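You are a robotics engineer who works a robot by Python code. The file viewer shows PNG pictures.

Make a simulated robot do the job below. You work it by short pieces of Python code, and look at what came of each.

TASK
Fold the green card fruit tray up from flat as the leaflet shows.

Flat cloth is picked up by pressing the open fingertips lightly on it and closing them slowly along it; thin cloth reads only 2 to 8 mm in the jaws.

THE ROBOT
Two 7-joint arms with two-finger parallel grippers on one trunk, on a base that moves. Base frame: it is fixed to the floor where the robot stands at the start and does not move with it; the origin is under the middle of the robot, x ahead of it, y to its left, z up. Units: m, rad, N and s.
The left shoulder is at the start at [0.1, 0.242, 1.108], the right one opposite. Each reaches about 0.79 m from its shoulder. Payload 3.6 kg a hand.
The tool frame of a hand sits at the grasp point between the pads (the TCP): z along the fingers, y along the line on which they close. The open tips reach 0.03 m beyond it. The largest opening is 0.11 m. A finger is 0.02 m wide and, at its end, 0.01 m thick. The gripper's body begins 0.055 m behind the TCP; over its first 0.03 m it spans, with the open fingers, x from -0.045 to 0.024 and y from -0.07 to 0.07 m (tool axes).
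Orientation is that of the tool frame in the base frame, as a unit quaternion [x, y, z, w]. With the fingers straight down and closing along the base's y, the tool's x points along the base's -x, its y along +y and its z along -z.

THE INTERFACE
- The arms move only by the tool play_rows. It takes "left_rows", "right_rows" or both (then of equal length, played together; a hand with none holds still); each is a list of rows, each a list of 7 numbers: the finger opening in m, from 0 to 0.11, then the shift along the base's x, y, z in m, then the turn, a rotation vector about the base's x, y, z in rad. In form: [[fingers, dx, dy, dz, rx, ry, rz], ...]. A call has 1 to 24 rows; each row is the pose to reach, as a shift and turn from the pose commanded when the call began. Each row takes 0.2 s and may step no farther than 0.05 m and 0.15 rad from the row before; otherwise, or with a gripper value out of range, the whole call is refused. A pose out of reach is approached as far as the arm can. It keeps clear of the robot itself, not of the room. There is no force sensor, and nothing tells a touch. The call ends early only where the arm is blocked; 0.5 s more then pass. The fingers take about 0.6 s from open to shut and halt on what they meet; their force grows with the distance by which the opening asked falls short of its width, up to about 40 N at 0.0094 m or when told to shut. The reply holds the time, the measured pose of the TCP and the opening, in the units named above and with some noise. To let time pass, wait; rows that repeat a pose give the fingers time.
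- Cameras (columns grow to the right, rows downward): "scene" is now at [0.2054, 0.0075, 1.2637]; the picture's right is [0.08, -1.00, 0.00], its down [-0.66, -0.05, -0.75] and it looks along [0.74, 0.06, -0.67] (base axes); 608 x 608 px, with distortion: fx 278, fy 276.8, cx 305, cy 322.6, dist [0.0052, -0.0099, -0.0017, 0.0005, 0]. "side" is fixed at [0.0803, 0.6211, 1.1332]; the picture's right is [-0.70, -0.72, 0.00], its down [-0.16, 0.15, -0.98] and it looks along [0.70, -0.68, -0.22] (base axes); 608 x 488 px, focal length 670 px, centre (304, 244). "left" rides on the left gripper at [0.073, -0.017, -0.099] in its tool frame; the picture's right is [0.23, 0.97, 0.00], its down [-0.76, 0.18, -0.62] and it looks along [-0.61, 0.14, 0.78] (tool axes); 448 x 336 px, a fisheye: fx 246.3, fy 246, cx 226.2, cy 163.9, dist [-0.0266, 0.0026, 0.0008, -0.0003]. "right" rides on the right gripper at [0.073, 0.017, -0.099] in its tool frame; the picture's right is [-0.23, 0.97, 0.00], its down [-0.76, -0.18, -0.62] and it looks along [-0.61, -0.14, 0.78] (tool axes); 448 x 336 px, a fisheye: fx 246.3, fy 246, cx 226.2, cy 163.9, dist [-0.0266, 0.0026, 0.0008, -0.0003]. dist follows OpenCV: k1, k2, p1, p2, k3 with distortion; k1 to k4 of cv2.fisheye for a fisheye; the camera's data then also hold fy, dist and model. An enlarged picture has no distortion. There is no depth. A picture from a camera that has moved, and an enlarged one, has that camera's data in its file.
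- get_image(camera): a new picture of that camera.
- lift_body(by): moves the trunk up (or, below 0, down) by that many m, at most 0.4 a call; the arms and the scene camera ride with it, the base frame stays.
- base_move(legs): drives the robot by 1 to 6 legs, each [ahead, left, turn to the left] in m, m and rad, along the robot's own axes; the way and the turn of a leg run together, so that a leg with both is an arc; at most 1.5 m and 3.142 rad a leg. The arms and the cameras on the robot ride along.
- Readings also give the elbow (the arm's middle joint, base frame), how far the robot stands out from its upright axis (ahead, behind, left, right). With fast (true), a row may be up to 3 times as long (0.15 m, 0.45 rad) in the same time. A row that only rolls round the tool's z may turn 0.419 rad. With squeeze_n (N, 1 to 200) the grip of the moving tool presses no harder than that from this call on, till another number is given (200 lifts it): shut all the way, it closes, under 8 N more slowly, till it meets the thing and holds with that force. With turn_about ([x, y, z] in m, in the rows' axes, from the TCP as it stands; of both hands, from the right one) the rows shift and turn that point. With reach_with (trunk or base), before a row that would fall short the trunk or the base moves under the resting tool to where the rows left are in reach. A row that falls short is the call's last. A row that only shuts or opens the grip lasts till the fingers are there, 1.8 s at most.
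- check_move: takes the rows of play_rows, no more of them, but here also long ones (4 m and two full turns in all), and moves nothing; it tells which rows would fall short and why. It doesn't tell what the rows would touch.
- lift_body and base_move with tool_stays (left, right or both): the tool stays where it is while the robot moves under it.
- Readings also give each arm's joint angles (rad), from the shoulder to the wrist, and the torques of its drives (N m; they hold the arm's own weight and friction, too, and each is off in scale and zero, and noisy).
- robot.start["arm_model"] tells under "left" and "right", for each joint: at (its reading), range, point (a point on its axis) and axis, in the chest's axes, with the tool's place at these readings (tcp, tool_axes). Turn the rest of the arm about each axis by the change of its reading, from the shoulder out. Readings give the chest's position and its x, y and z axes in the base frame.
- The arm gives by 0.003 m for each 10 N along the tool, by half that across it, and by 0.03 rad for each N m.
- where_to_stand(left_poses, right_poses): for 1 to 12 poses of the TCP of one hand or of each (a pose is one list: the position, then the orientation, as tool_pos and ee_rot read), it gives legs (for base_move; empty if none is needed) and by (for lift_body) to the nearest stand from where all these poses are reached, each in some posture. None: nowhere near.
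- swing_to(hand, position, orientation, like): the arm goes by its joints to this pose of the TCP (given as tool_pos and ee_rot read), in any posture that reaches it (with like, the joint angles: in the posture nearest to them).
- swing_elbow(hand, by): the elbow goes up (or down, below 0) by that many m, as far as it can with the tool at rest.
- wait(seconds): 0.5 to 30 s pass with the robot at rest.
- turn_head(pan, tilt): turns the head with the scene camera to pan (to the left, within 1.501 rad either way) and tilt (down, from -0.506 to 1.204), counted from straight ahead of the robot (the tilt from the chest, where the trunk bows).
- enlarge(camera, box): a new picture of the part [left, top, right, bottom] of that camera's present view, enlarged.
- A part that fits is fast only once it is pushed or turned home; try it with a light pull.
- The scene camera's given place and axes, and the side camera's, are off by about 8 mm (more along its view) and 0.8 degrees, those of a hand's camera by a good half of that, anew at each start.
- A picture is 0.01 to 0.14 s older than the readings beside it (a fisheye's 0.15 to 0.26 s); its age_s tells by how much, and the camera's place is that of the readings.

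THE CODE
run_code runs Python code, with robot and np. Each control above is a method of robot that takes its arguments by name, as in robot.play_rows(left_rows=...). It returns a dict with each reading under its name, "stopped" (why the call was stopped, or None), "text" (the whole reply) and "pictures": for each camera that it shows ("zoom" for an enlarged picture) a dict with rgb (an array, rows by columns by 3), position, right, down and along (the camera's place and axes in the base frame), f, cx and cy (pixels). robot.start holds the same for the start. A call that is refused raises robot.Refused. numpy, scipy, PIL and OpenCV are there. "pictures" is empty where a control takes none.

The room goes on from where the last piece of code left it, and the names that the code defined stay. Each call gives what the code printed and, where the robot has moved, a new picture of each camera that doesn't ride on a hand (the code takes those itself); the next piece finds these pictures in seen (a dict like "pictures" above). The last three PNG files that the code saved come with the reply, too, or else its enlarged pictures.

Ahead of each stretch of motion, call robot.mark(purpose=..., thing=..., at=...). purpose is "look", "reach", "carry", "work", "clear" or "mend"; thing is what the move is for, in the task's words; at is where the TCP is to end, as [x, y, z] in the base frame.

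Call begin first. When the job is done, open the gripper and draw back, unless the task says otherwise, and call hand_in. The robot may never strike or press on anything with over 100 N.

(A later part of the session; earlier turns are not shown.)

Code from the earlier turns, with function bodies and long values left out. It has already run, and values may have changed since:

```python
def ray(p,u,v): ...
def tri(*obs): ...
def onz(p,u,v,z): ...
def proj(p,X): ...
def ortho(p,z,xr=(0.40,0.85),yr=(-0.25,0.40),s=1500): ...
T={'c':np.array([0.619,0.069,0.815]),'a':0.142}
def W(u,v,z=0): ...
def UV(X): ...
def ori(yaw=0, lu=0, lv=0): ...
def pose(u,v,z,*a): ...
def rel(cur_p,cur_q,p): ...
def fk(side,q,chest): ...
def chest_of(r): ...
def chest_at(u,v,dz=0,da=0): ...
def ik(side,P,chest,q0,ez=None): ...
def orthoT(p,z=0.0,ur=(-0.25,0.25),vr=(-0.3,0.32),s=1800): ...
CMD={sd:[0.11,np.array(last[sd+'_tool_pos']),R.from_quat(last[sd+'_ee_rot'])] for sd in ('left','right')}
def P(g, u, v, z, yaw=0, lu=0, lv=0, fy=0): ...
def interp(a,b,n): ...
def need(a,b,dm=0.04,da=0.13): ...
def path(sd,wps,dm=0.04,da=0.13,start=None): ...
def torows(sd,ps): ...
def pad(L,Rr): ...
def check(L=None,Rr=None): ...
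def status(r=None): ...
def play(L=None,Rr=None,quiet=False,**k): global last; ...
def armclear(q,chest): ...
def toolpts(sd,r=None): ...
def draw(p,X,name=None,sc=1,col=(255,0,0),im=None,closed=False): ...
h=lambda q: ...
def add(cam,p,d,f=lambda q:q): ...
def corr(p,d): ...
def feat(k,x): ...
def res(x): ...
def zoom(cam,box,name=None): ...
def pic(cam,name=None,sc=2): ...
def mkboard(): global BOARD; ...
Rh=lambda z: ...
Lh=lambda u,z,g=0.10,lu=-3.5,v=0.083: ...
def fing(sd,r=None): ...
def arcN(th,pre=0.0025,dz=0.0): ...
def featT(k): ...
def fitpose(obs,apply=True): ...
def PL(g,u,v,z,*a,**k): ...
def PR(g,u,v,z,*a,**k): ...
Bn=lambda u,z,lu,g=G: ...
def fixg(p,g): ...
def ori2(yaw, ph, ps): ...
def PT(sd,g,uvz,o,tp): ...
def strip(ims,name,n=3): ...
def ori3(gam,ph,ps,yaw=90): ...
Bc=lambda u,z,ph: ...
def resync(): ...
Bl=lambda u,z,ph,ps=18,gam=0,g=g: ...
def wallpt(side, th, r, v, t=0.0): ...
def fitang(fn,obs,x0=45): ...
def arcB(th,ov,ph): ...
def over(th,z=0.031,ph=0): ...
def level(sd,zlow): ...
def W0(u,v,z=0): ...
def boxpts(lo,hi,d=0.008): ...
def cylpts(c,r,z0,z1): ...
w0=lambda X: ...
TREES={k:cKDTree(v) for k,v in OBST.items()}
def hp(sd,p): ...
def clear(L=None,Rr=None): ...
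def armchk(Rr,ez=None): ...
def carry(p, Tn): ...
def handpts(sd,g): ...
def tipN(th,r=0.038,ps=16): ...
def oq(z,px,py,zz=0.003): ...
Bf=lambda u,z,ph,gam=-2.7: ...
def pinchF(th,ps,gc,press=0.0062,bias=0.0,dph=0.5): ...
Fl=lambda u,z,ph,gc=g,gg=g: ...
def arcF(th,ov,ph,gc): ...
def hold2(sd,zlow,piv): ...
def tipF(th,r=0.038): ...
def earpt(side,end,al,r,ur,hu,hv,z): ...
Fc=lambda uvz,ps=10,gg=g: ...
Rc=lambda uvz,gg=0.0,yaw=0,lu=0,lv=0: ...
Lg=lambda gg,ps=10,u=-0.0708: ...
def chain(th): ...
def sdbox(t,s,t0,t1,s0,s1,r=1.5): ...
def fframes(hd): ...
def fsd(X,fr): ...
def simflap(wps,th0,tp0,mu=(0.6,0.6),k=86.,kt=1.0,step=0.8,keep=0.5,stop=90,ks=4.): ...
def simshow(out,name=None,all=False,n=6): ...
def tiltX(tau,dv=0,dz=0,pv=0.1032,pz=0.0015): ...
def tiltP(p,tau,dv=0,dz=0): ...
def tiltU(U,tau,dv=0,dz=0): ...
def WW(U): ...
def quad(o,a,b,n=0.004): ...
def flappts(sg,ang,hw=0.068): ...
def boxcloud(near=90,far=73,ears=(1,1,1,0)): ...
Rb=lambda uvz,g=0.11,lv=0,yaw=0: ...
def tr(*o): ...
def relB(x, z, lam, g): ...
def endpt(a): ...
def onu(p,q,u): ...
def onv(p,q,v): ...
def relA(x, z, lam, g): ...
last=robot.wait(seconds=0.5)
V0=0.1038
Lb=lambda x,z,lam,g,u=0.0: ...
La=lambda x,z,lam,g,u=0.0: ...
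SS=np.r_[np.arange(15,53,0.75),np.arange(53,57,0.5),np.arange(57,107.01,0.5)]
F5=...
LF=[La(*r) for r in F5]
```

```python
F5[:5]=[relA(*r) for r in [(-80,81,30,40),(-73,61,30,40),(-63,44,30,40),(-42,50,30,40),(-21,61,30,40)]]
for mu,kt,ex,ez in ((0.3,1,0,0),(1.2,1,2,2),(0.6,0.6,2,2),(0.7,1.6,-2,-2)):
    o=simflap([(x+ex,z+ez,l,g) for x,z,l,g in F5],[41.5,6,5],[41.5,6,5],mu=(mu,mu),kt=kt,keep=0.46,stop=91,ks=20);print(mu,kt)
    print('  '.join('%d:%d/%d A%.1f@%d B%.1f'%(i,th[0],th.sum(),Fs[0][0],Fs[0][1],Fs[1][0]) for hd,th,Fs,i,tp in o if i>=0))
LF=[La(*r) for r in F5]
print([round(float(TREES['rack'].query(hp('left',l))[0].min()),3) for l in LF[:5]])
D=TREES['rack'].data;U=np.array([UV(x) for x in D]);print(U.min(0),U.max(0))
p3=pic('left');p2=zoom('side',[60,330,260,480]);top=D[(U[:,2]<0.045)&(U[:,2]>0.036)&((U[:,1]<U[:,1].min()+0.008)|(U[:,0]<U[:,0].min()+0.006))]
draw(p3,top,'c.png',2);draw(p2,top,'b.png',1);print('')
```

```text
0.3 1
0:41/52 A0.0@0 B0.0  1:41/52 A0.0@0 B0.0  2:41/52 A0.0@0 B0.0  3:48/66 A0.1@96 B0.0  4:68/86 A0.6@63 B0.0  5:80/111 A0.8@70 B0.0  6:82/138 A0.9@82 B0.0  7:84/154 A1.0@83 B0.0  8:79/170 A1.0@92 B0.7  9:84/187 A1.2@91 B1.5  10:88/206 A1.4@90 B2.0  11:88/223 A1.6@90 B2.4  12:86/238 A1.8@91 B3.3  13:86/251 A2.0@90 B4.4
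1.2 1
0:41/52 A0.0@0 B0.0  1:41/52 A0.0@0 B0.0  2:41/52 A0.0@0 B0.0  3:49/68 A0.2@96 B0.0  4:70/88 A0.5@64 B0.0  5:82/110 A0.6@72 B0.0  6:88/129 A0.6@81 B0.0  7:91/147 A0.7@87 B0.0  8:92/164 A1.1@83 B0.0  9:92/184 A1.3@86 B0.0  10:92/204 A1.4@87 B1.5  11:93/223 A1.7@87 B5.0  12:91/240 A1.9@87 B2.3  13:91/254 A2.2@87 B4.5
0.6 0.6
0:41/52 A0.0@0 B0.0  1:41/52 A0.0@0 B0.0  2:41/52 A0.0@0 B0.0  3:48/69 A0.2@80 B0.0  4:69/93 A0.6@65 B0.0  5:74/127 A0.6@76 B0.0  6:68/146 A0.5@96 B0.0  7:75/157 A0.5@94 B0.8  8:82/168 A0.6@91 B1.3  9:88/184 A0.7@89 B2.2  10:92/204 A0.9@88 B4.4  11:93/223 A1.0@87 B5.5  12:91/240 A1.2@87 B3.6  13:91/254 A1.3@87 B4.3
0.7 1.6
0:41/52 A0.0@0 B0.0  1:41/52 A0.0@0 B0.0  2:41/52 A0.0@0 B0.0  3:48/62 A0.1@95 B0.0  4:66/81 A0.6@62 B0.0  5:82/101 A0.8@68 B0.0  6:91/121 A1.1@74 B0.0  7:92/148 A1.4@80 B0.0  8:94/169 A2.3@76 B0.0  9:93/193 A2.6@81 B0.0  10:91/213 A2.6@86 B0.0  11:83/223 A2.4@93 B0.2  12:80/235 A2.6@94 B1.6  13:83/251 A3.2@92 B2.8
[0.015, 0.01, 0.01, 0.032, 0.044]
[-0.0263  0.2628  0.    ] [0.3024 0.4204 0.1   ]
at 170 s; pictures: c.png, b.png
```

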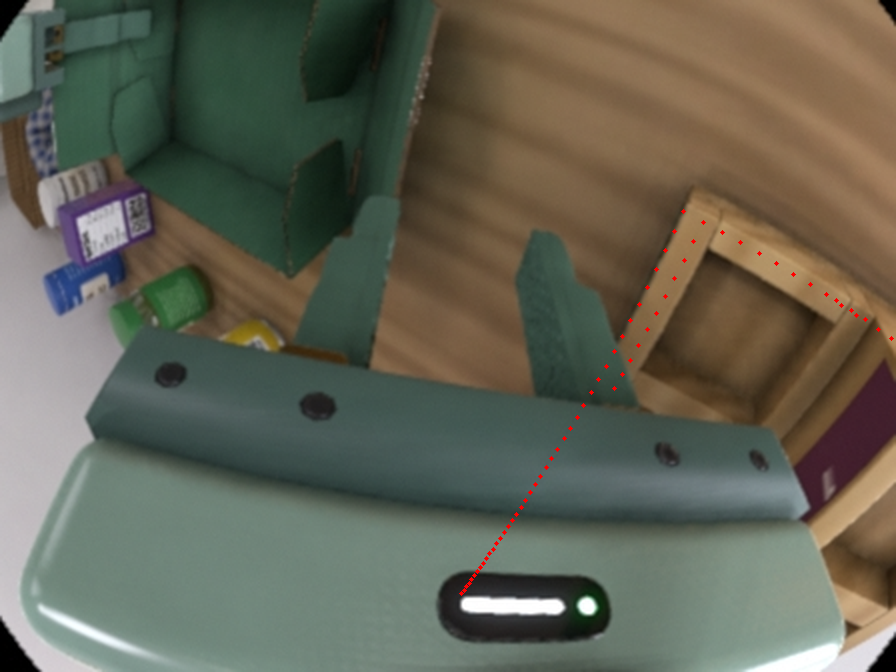

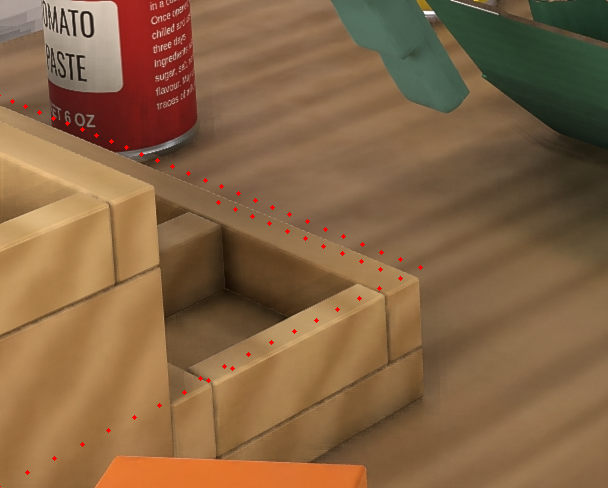

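```python
robot.mark(purpose='work',thing='left inner wall of the tray',at=[float(x) for x in LF[7][1]])
play(LF[:8],None)
print(np.round(fing('left'),4))
p1=zoom('scene',[250,250,370,350],'a.png')
p2=zoom('side',[215,270,395,415],'b.png')
p3=pic('left','c.png')
```

```text
left tip [-0.0006  0.1021  0.0583] err mm [-0.6  0.2 -0.7] rot [ 0.004  0.002 -0.002] gap 0.0396 elb [-0.11  0.47  0.33] 
   q [1.398, 0.593, -1.726, 1.796, -1.929, 0.979, -2.248] tq [14.15, -0.63, 7.01, 3.21, 0.27, -0.52, 0.01]
right tip [-0.0358 -0.1047  0.0319] err mm [-1.3  0.9 -0.6] rot [-0.006  0.002  0.   ] gap 0.0029 elb [-0.11 -0.34  0.41] 
   q [1.733, 0.651, -2.182, 1.983, -2.121, 1.216, -2.086] tq [12.04, -0.35, 7.43, 2.55, -0.2, -0.35, -0.06]
[[ 0.0093  0.0849  0.0681]
 [-0.0107  0.0849  0.0681]
 [ 0.0094  0.1192  0.0484]
 [-0.0106  0.1193  0.0484]]
at 172 s; pictures: scene, side, a.png, b.png, c.png
```

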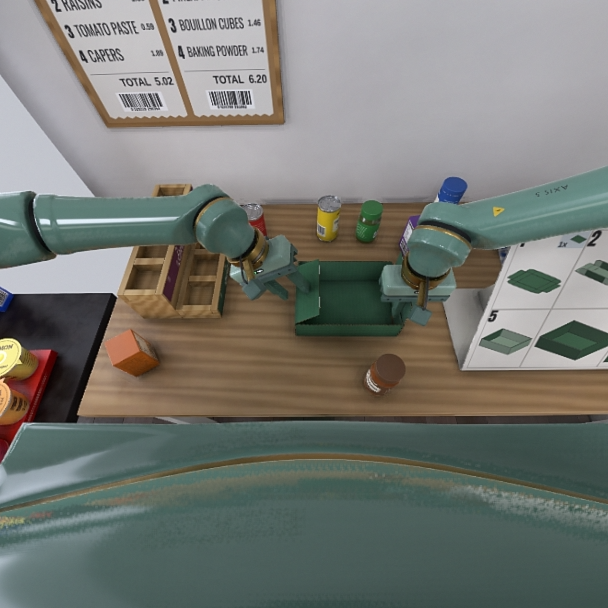

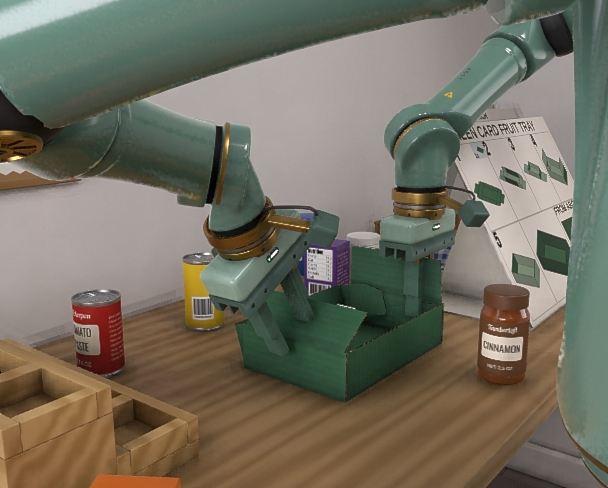

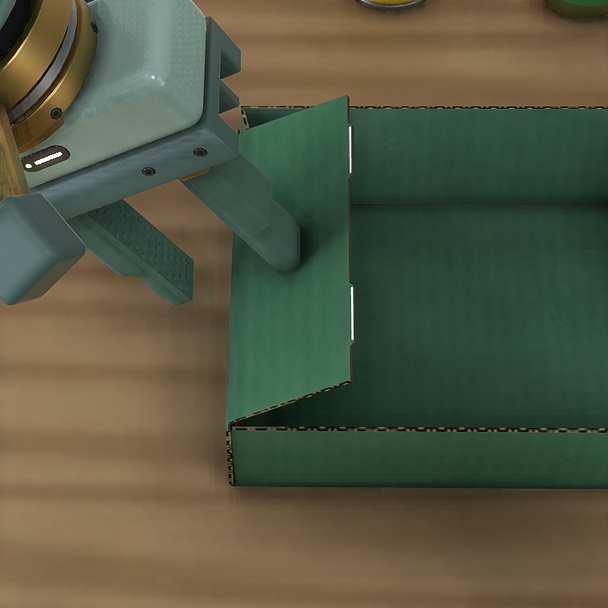

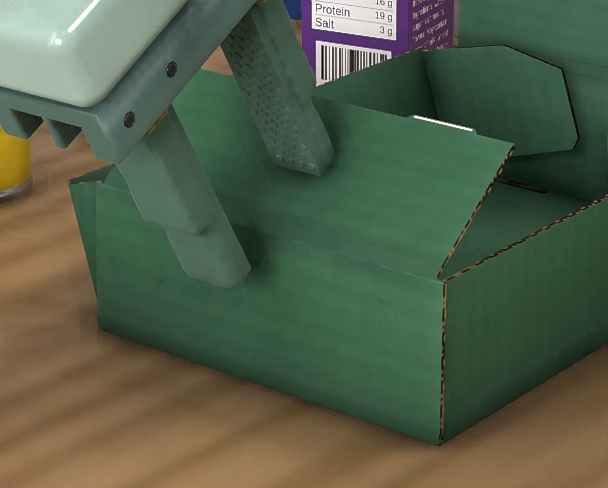

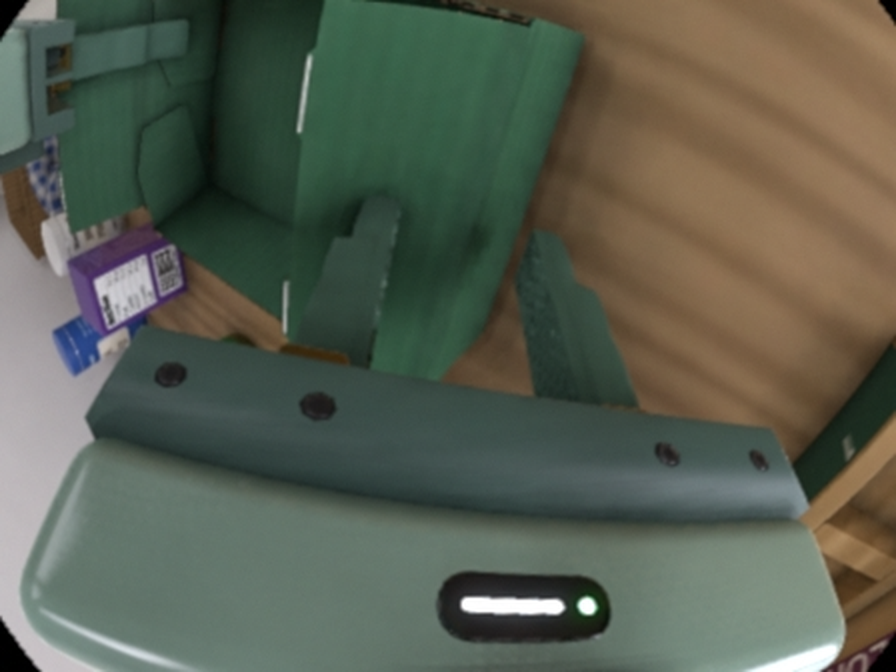

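```python
LG=[La(*r) for r in [(26,62,30,40),(30,52,29,40),(29,41,24,36),(24,32,17,29)]]
robot.mark(purpose='work',thing='left inner wall of the tray',at=[float(x) for x in LG[-1][1]])
play(LG,None,squeeze_n=200)
print(np.round(fing('left'),4))
p1=zoom('scene',[250,250,370,350],'a.png')
p2=zoom('side',[215,270,395,415],'b.png')
p3=pic('left','c.png')
```

```text
left tip [-0.0006  0.0942  0.0282] err mm [-0.6  0.5  0.5] rot [ 0.001 -0.002 -0.002] gap 0.029 elb [-0.09  0.42  0.34] 
   q [1.457, 0.417, -1.84, 1.705, -2.068, 1.126, -2.124] tq [16.06, -0.67, 6.18, 1.61, -0.07, 0.02, 0.03]
right tip [-0.035  -0.1042  0.0311] err mm [-0.6  1.4 -1.4] rot [-0.006  0.002  0.002] gap 0.0029 elb [-0.11 -0.34  0.41] 
   q [1.733, 0.649, -2.18, 1.983, -2.121, 1.215, -2.086] tq [11.91, -0.16, 6.38, 2.01, -0.06, 0.35, -0.13]
[[ 0.0094  0.0803  0.0325]
 [-0.0106  0.0803  0.0324]
 [ 0.0095  0.108   0.024 ]
 [-0.0105  0.1081  0.024 ]]
at 173 s; pictures: scene, side, a.png, b.png, c.png
```

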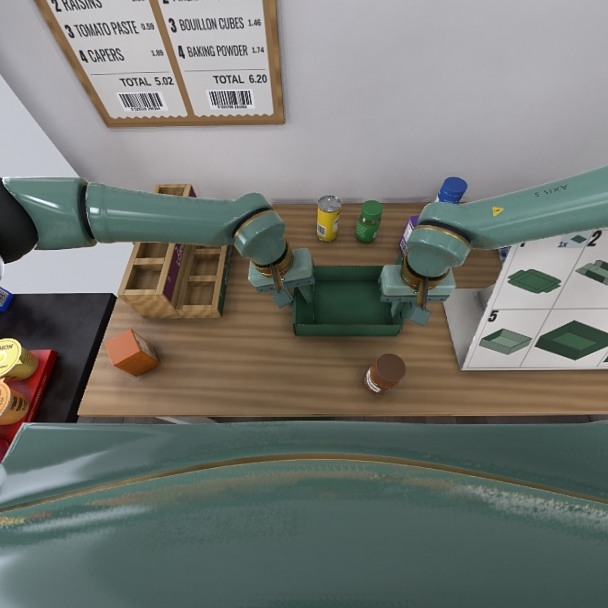

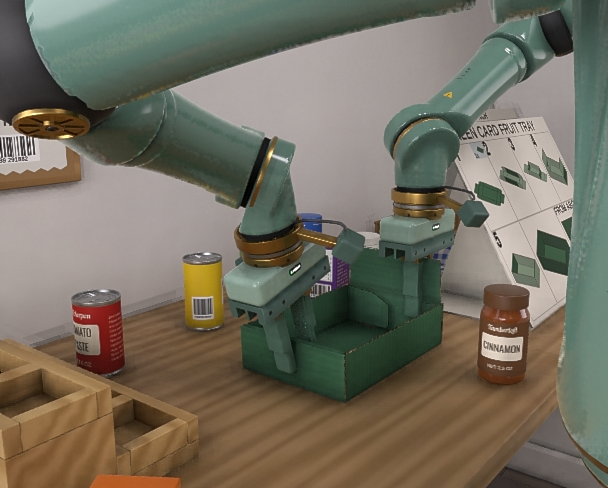

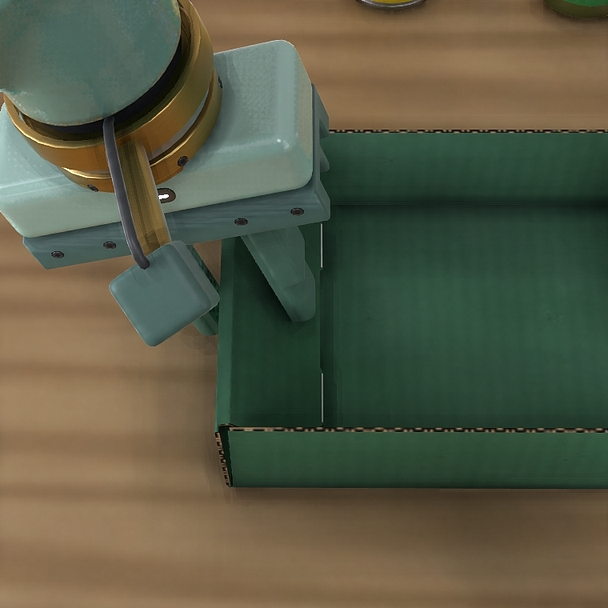

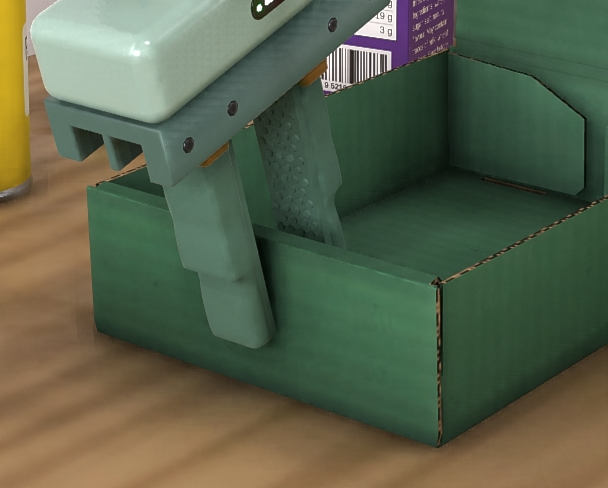

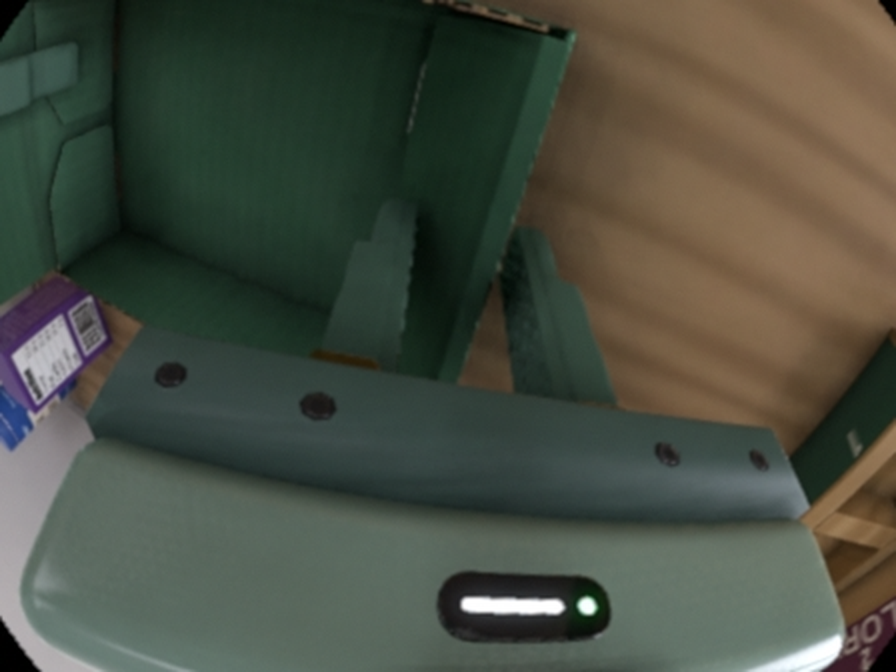

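```python
Lc=lambda x,z,g,lam=0,u=0.0:PT('left',g/1000,[u,V0-x/1000,z/1000],ori(0,0,lam),[0,0,0.03])
LH=[La(*r) for r in [(17.5,26,10,21),(11.5,23,4,14),(7,22,0,9)]]+[Lc(2,22,2),Lc(2,22,2)]
robot.mark(purpose='work',thing='left inner wall of the tray',at=[float(x) for x in LH[-1][1]])
play(LH,None)
print(np.round(fing('left'),4))
p1=zoom('scene',[270,270,350,345],'a.png')
p2=zoom('side',[215,270,395,415],'b.png')
p3=pic('right','c.png')
```

```text
left tip [-0.0014  0.1033  0.0262] err mm [-1.5  1.6  4.2] rot [-0.004 -0.004  0.002] gap 0.0058 elb [-0.07  0.36  0.37] 
   q [1.569, 0.223, -1.963, 1.604, -2.096, 1.367, -2.096] tq [13.48, -1.0, 4.36, 0.27, -0.08, -0.2, 0.23]
right tip [-0.0353 -0.1046  0.0328] err mm [-0.9  1.   0.3] rot [-0.006  0.002  0.   ] gap 0.0029 elb [-0.11 -0.34  0.41] 
   q [1.733, 0.649, -2.182, 1.981, -2.119, 1.216, -2.087] tq [11.79, -0.13, 6.87, 2.45, 0.2, -0.11, -0.25]
[[ 0.0087  0.1004  0.0262]
 [-0.0113  0.1004  0.0262]
 [ 0.0086  0.1062  0.0262]
 [-0.0114  0.1062  0.0262]]
at 175 s; pictures: scene, side, a.png, b.png, c.png
```

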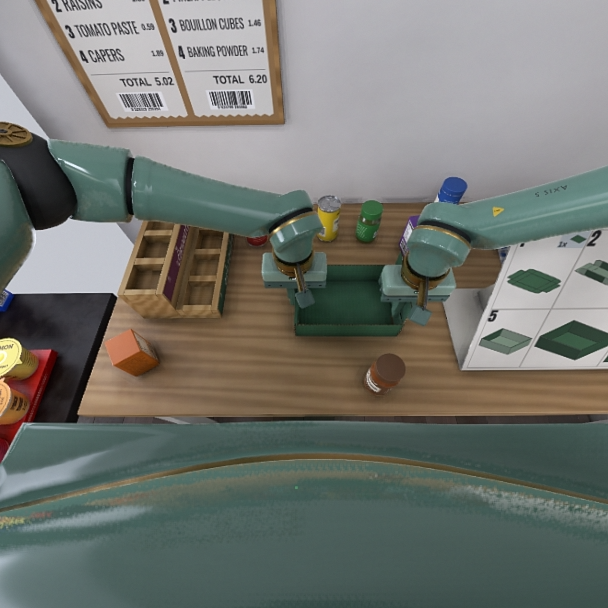

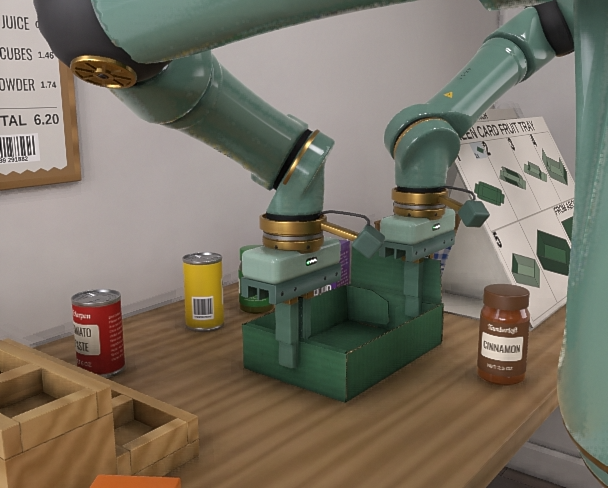

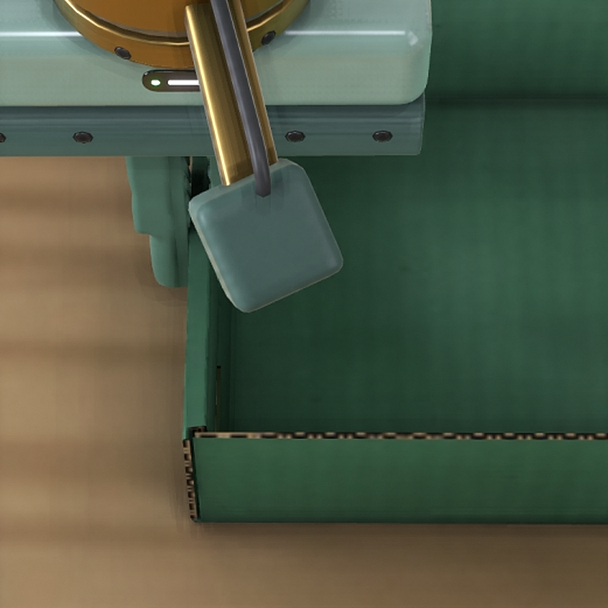

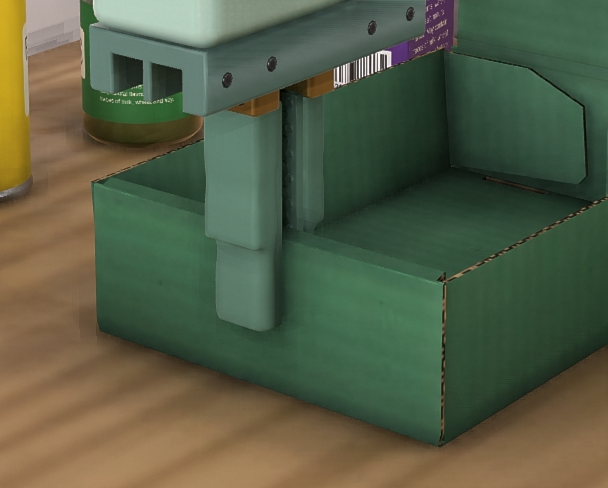

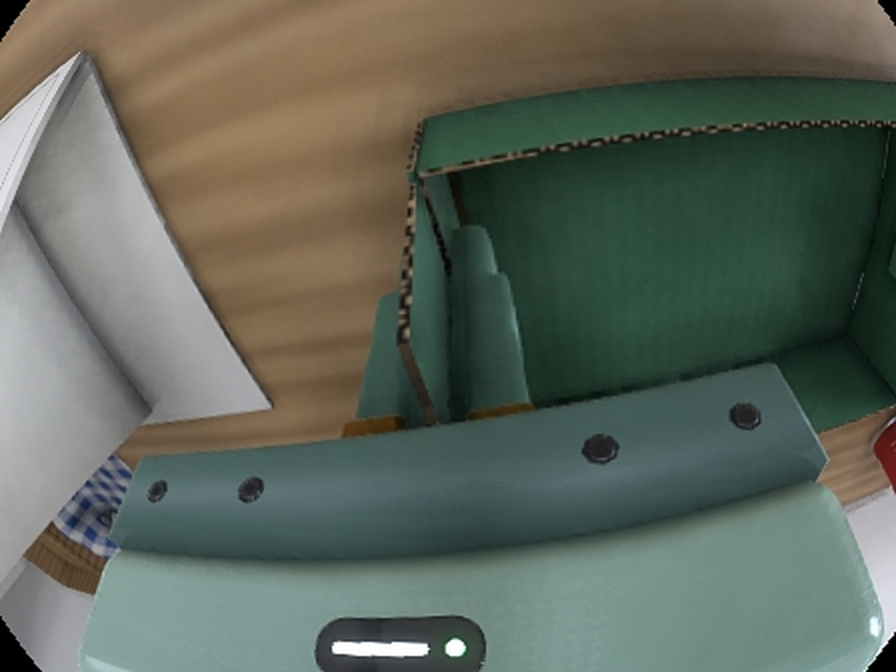

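```python
a=zoom('right',[385,40,448,180]);b=zoom('side',[325,335,365,367]);c=zoom('scene',[285,305,315,338]);d=zoom('side',[232,312,272,344])
print(a['rgb'].shape)
strip([a['rgb'],b['rgb'],c['rgb'][60:],d['rgb']],'a.png',2)
e=pic('left','c.png')
```

```text
(448, 448, 3)
at 175 s; pictures: a.png, c.png
```

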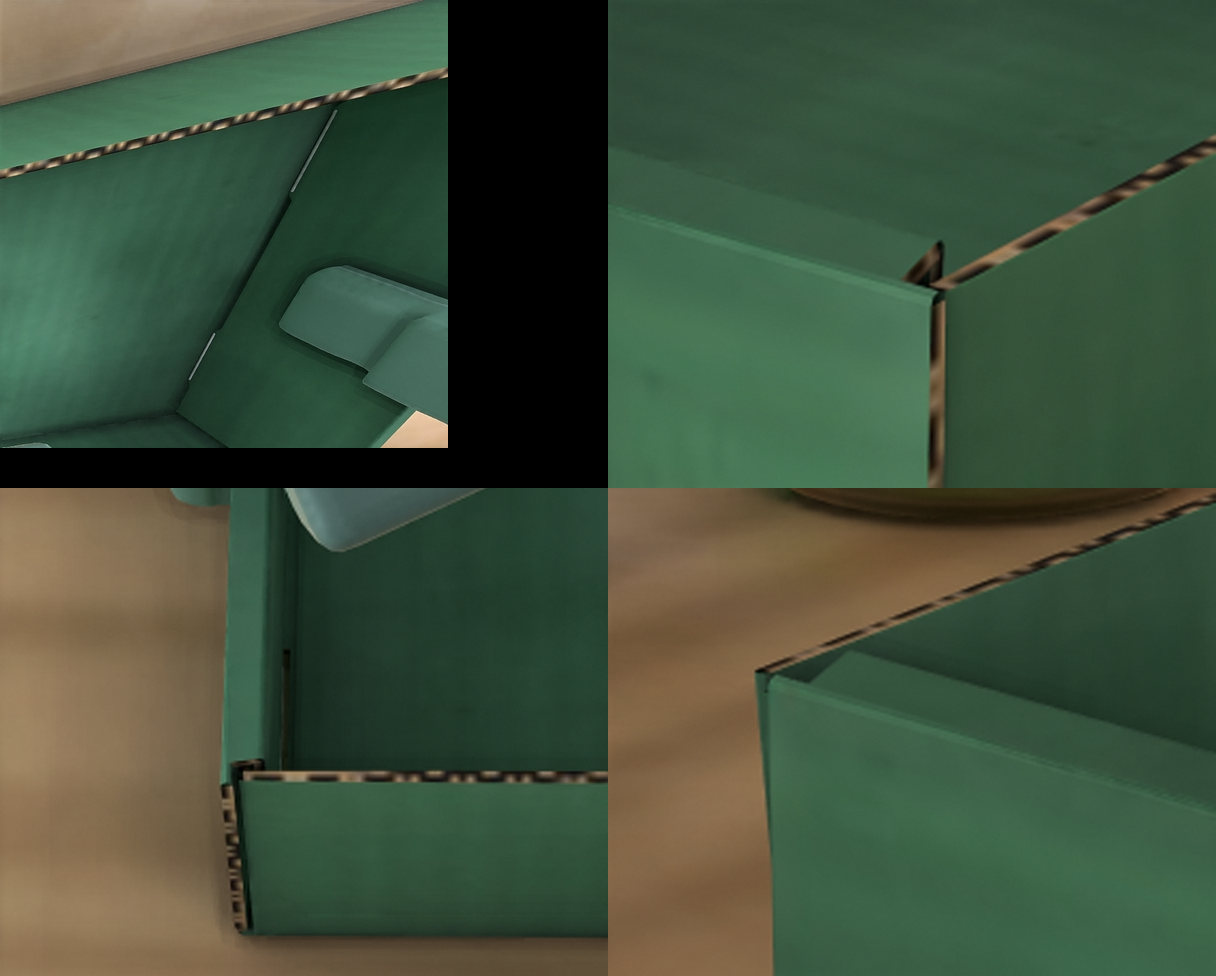

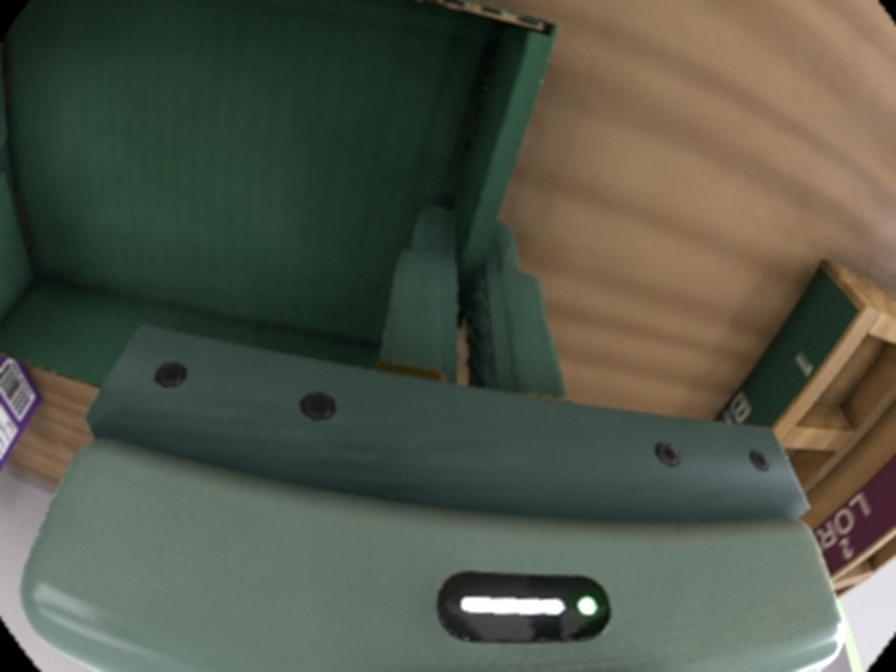

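```python
LP=[Lc(1.5,19,2),Lc(1.5,16,2)]
robot.mark(purpose='work',thing='left inner wall of the tray (press tabs into the slots)',at=[float(x) for x in LP[-1][1]])
play(LP,None)
def det():
    a=zoom('right',[385,40,448,180]);b=zoom('side',[325,335,365,367]);c=zoom('scene',[285,305,315,338]);d=zoom('side',[232,312,272,344])
    strip([a['rgb'],b['rgb'],c['rgb'][60:],d['rgb']],'a.png',2)
det();print(last['text'][:200])
```

```text
left tip [-0.0013  0.1033  0.0261] err mm [-1.4  0.7 10.1] rot [ 0.008 -0.003  0.   ] gap 0.0057 elb [-0.07  0.36  0.37] 
   q [1.571, 0.213, -1.967, 1.595, -2.094, 1.374, -2.101] tq [7.03, -1.9, 1.27, -0.64, -0.16, -0.92, 0.11]
right tip [-0.0355 -0.1046  0.0328] err mm [-1.1  1.   0.3] rot [-0.006  0.002  0.   ] gap 0.0029 elb [-0.11 -0.34  0.41] 
   q [1.731, 0.648, -2.182, 1.977, -2.119, 1.215, -2.089] tq [11.52, -1.15, 6.96, 3.13, 0.35, 0.04, -0.17]
time: 175.6
left_tool_pos: [0.5896, 0.1518, 0.8751]
left_ee_rot: [-0.069, 0.998, 0.004, 0.002]
left_finger_gap: 0.0057
left_joint angles: [1.571, 0.213, -1.967, 1.595, -2.094, 1.374, -2.101]
left_join
at 176 s; pictures: scene, side, a.png
```

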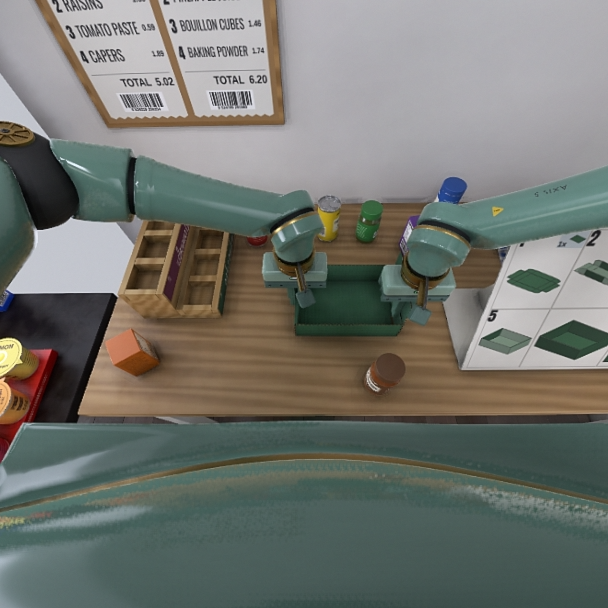

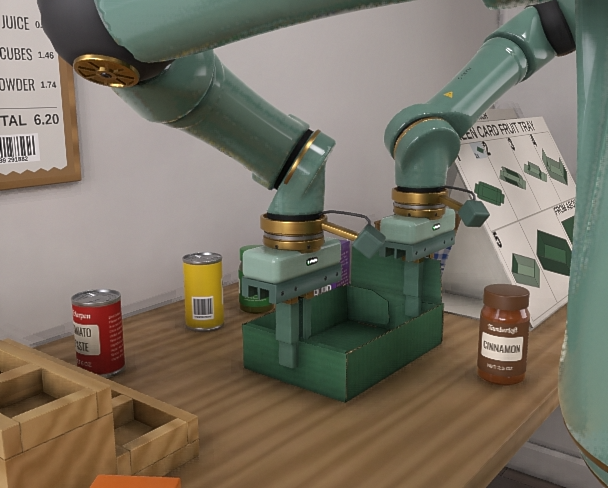

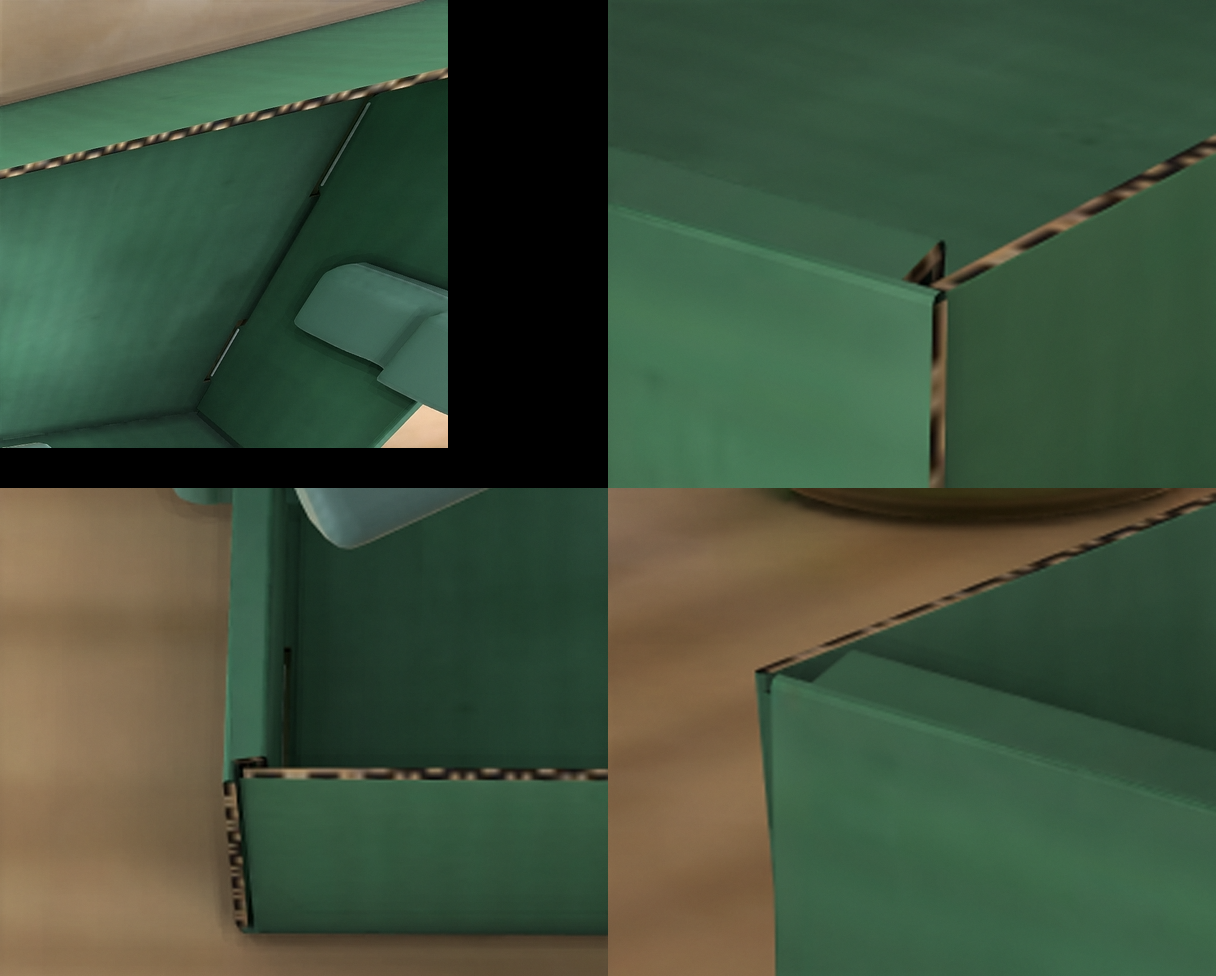

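```python
play([Lc(1.5,16,2),Lc(1.5,15,2),Lc(1.5,15,2)],None,squeeze_n=9)
det()
```

```text
left tip [-0.0002  0.102   0.0183] err mm [-0.4 -0.4  3.3] rot [ 0.004 -0.004  0.   ] gap 0.0067 elb [-0.07  0.36  0.36] 
   q [1.557, 0.211, -1.972, 1.587, -2.103, 1.361, -2.096] tq [12.05, -0.75, 4.35, 0.57, -0.12, -0.51, 0.1]
right tip [-0.0356 -0.1046  0.0326] err mm [-1.2  1.   0.1] rot [-0.006  0.002  0.   ] gap 0.0029 elb [-0.11 -0.34  0.41] 
   q [1.733, 0.649, -2.182, 1.983, -2.121, 1.215, -2.086] tq [12.85, 0.05, 6.91, 2.55, -0.19, -0.06, -0.09]
at 176 s; pictures: scene, side, a.png
```

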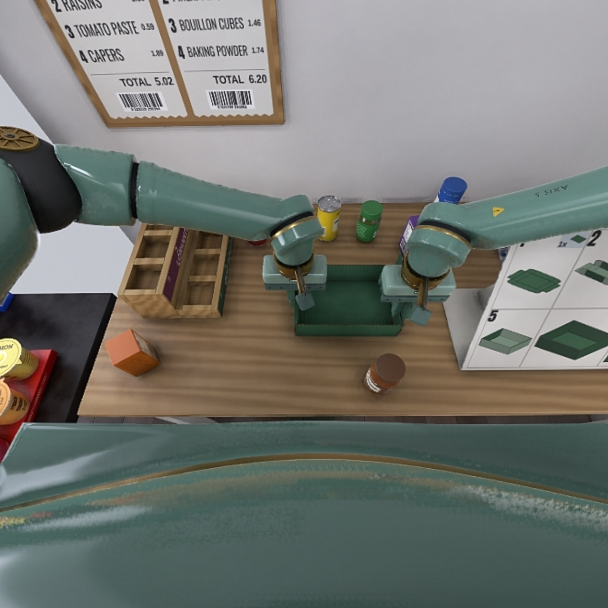

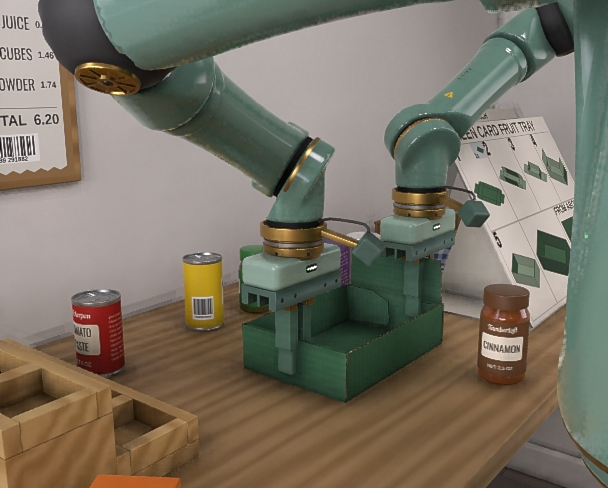

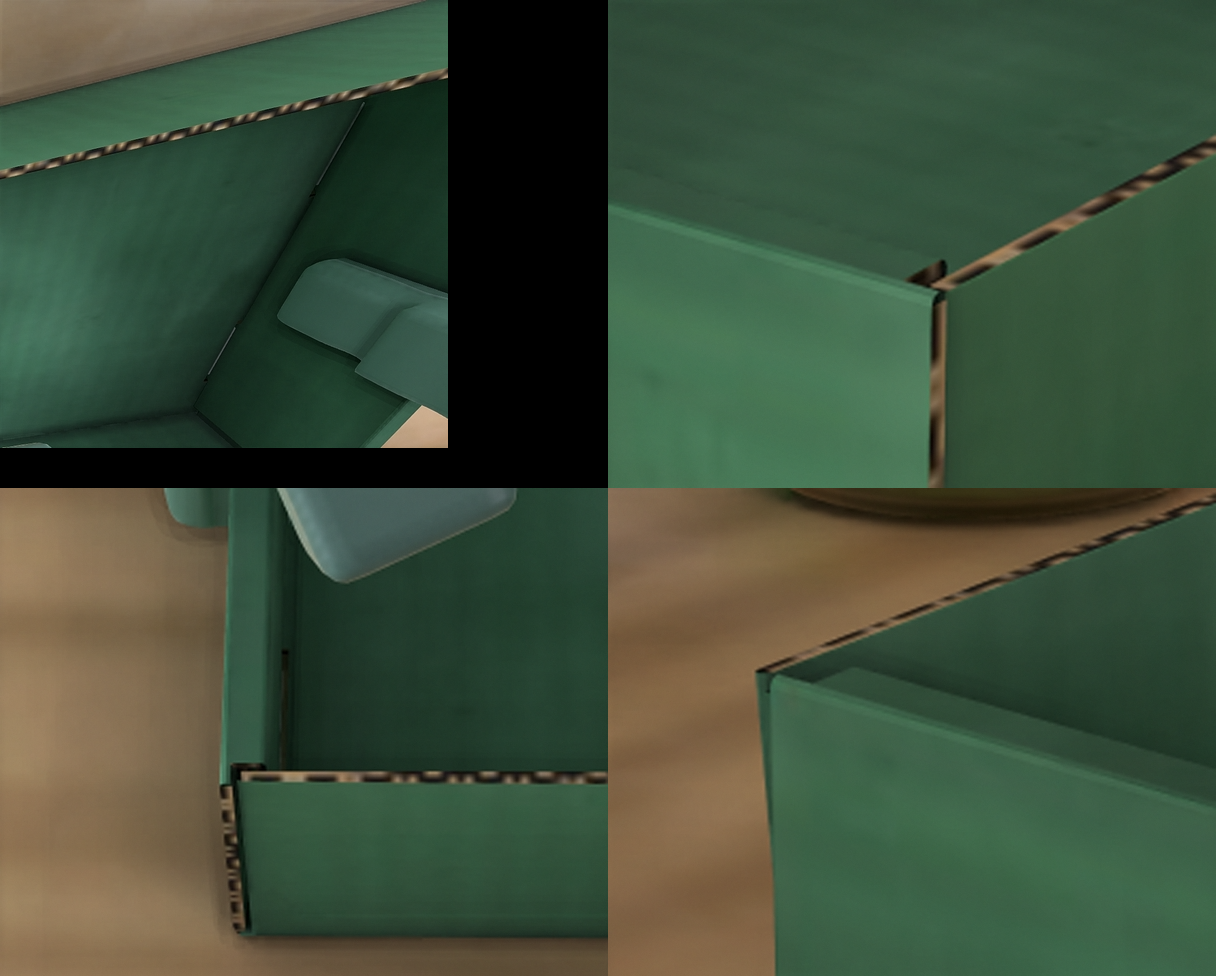

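```python
SS=np.r_[np.arange(15,53,0.75),np.arange(53,58,0.5),np.arange(58,107.01,0.5)];LEN=np.stack([np.clip(SS,0,53),np.clip(SS-53,0,5),np.clip(SS-58,0,49)],1)
G5=[relA(*r) for r in [(-88,80,16,40),(-82,58,16,40),(-74,38,16,40),(-54,47,16,40),(-36,56,16,40),(-19,63,16,40),(-2,71,16,40),(14,76,16,40),(28,73,16,40)]]+[(25,62,16,40),(29,52,16,40),(28,41,15,35),(23,32,12,28),(17,26,8,21),(11,23,3,14)]
for mu,kt,ex,ez in ((0.4,1,0,0),(0.7,1,0,0),(1.2,1,2,2),(0.8,0.8,2,2),(1.0,1.3,-2,-2)):
    o=simflap([(x+ex,z+ez,l,g) for x,z,l,g in G5],[41.5,3,2],[41.5,3,2],mu=(mu,mu),kt=kt,keep=0.46,stop=90,ks=40);print(mu,kt)
    print('  '.join('%d:%d/%d A%.1f@%d B%.1f'%(i,th[0],th.sum(),Fs[0][0],Fs[0][1],Fs[1][0]) for hd,th,Fs,i,tp in o if i>=0))
    if mu==0.7:
        import io,contextlib
        with contextlib.redirect_stdout(io.StringIO()):simshow(o,'a.png',n=5)
SH=0.11
Ra=lambda x,z,lam,g,u=0.0,sh=0.0:PT('right',g/1000,[u,-V0+sh+x/1000,z/1000],ori(0,0,-lam),[0,g/2000,0.03])
RG=[Ra(*r,0,SH) for r in G5]
lh=Lc(1.5-SH*1000,18,2);clear([lh],RG);armchk(RG);check(None,RG)
print([round(float(TREES['leaf'].query(hp('right',l))[0].min()),3) for l in RG[:6]])
```

```text
0.4 1
0:41/46 A0.0@0 B0.0  1:41/46 A0.0@0 B0.0  2:41/46 A0.0@0 B0.0  3:48/62 A0.1@107 B0.0  4:56/78 A0.2@97 B0.0  5:70/90 A0.6@65 B0.0  6:81/112 A0.8@70 B0.0  7:84/136 A0.8@81 B0.0  8:83/156 A0.9@91 B0.0  9:84/173 A1.2@85 B0.0  10:77/188 A1.1@96 B0.1  11:80/205 A1.4@94 B1.6  12:81/222 A1.6@93 B2.1  13:81/237 A1.8@93 B2.1  14:85/253 A2.1@91 B2.3
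0.7 1
0:41/46 A0.0@0 B0.0  1:41/46 A0.0@0 B0.0  2:41/46 A0.0@0 B0.0  3:48/62 A0.1@107 B0.0  4:56/77 A0.2@96 B0.0  5:70/89 A0.6@65 B0.0  6:82/110 A0.7@70 B0.0  7:87/132 A0.8@79 B0.0  8:90/151 A0.9@85 B0.0  9:90/171 A1.3@80 B0.0  10:90/192 A1.5@83 B0.0  11:80/205 A1.3@94 B0.2  12:81/222 A1.6@93 B2.3  13:81/237 A1.8@93 B2.3  14:85/253 A2.1@91 B2.5
1.2 1
0:41/46 A0.0@0 B0.0  1:41/46 A0.0@0 B0.0  2:41/47 A0.0@107 B0.0  3:48/65 A0.2@107 B0.0  4:57/79 A0.2@97 B0.0  5:72/91 A0.6@66 B0.0  6:83/111 A0.6@72 B0.0  7:88/129 A0.6@81 B0.0  8:90/150 A0.7@88 B0.0  9:90/167 A1.1@83 B0.0  10:90/188 A1.3@85 B0.0  11:90/209 A1.5@86 B0.0  12:89/227 A1.7@87 B0.0  13:86/238 A1.9@89 B2.1  14:88/254 A2.3@89 B6.0
0.8 0.8
0:41/46 A0.0@0 B0.0  1:41/46 A0.0@0 B0.0  2:41/47 A0.0@107 B0.0  3:48/65 A0.1@107 B0.0  4:56/81 A0.2@98 B0.0  5:71/94 A0.6@66 B0.0  6:80/118 A0.7@73 B0.0  7:81/138 A0.6@86 B0.0  8:81/155 A0.6@95 B0.0  9:83/170 A0.8@89 B0.0  10:85/187 A1.0@90 B0.0  11:83/204 A1.1@92 B2.7  12:85/223 A1.3@91 B3.6  13:86/239 A1.5@90 B3.9  14:88/254 A1.8@89 B5.1
1.0 1.3
0:41/46 A0.0@0 B0.0  1:41/46 A0.0@0 B0.0  2:41/46 A0.0@0 B0.0  3:48/60 A0.2@107 B0.0  4:56/74 A0.2@96 B0.0  5:69/83 A0.6@64 B0.0  6:83/102 A0.8@68 B0.0  7:90/124 A0.9@75 B0.0  8:90/152 A1.3@82 B0.0  9:91/174 A2.1@77 B0.0  10:91/198 A2.2@81 B0.0  11:90/219 A2.4@84 B0.0  12:80/226 A2.0@93 B0.0  13:79/237 A2.3@94 B1.9  14:83/254 A2.7@93 B2.8
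clear: {'l-rack': (0.033, 14), 'r-leaf': (0.004, 0)}
forearm to leaflet [0.038 0.028 0.025 0.037 0.046 0.055 0.065 0.073 0.075 0.072 0.068 0.064
 0.064 0.066 0.07 ] q [ 1.52  0.38 -1.9   1.69 -2.16  1.36 -2.16]
check: every row is in reach
[0.004, 0.008, 0.015, 0.035, 0.048, 0.063]
at 176 s; pictures: scene, side, a.png
```

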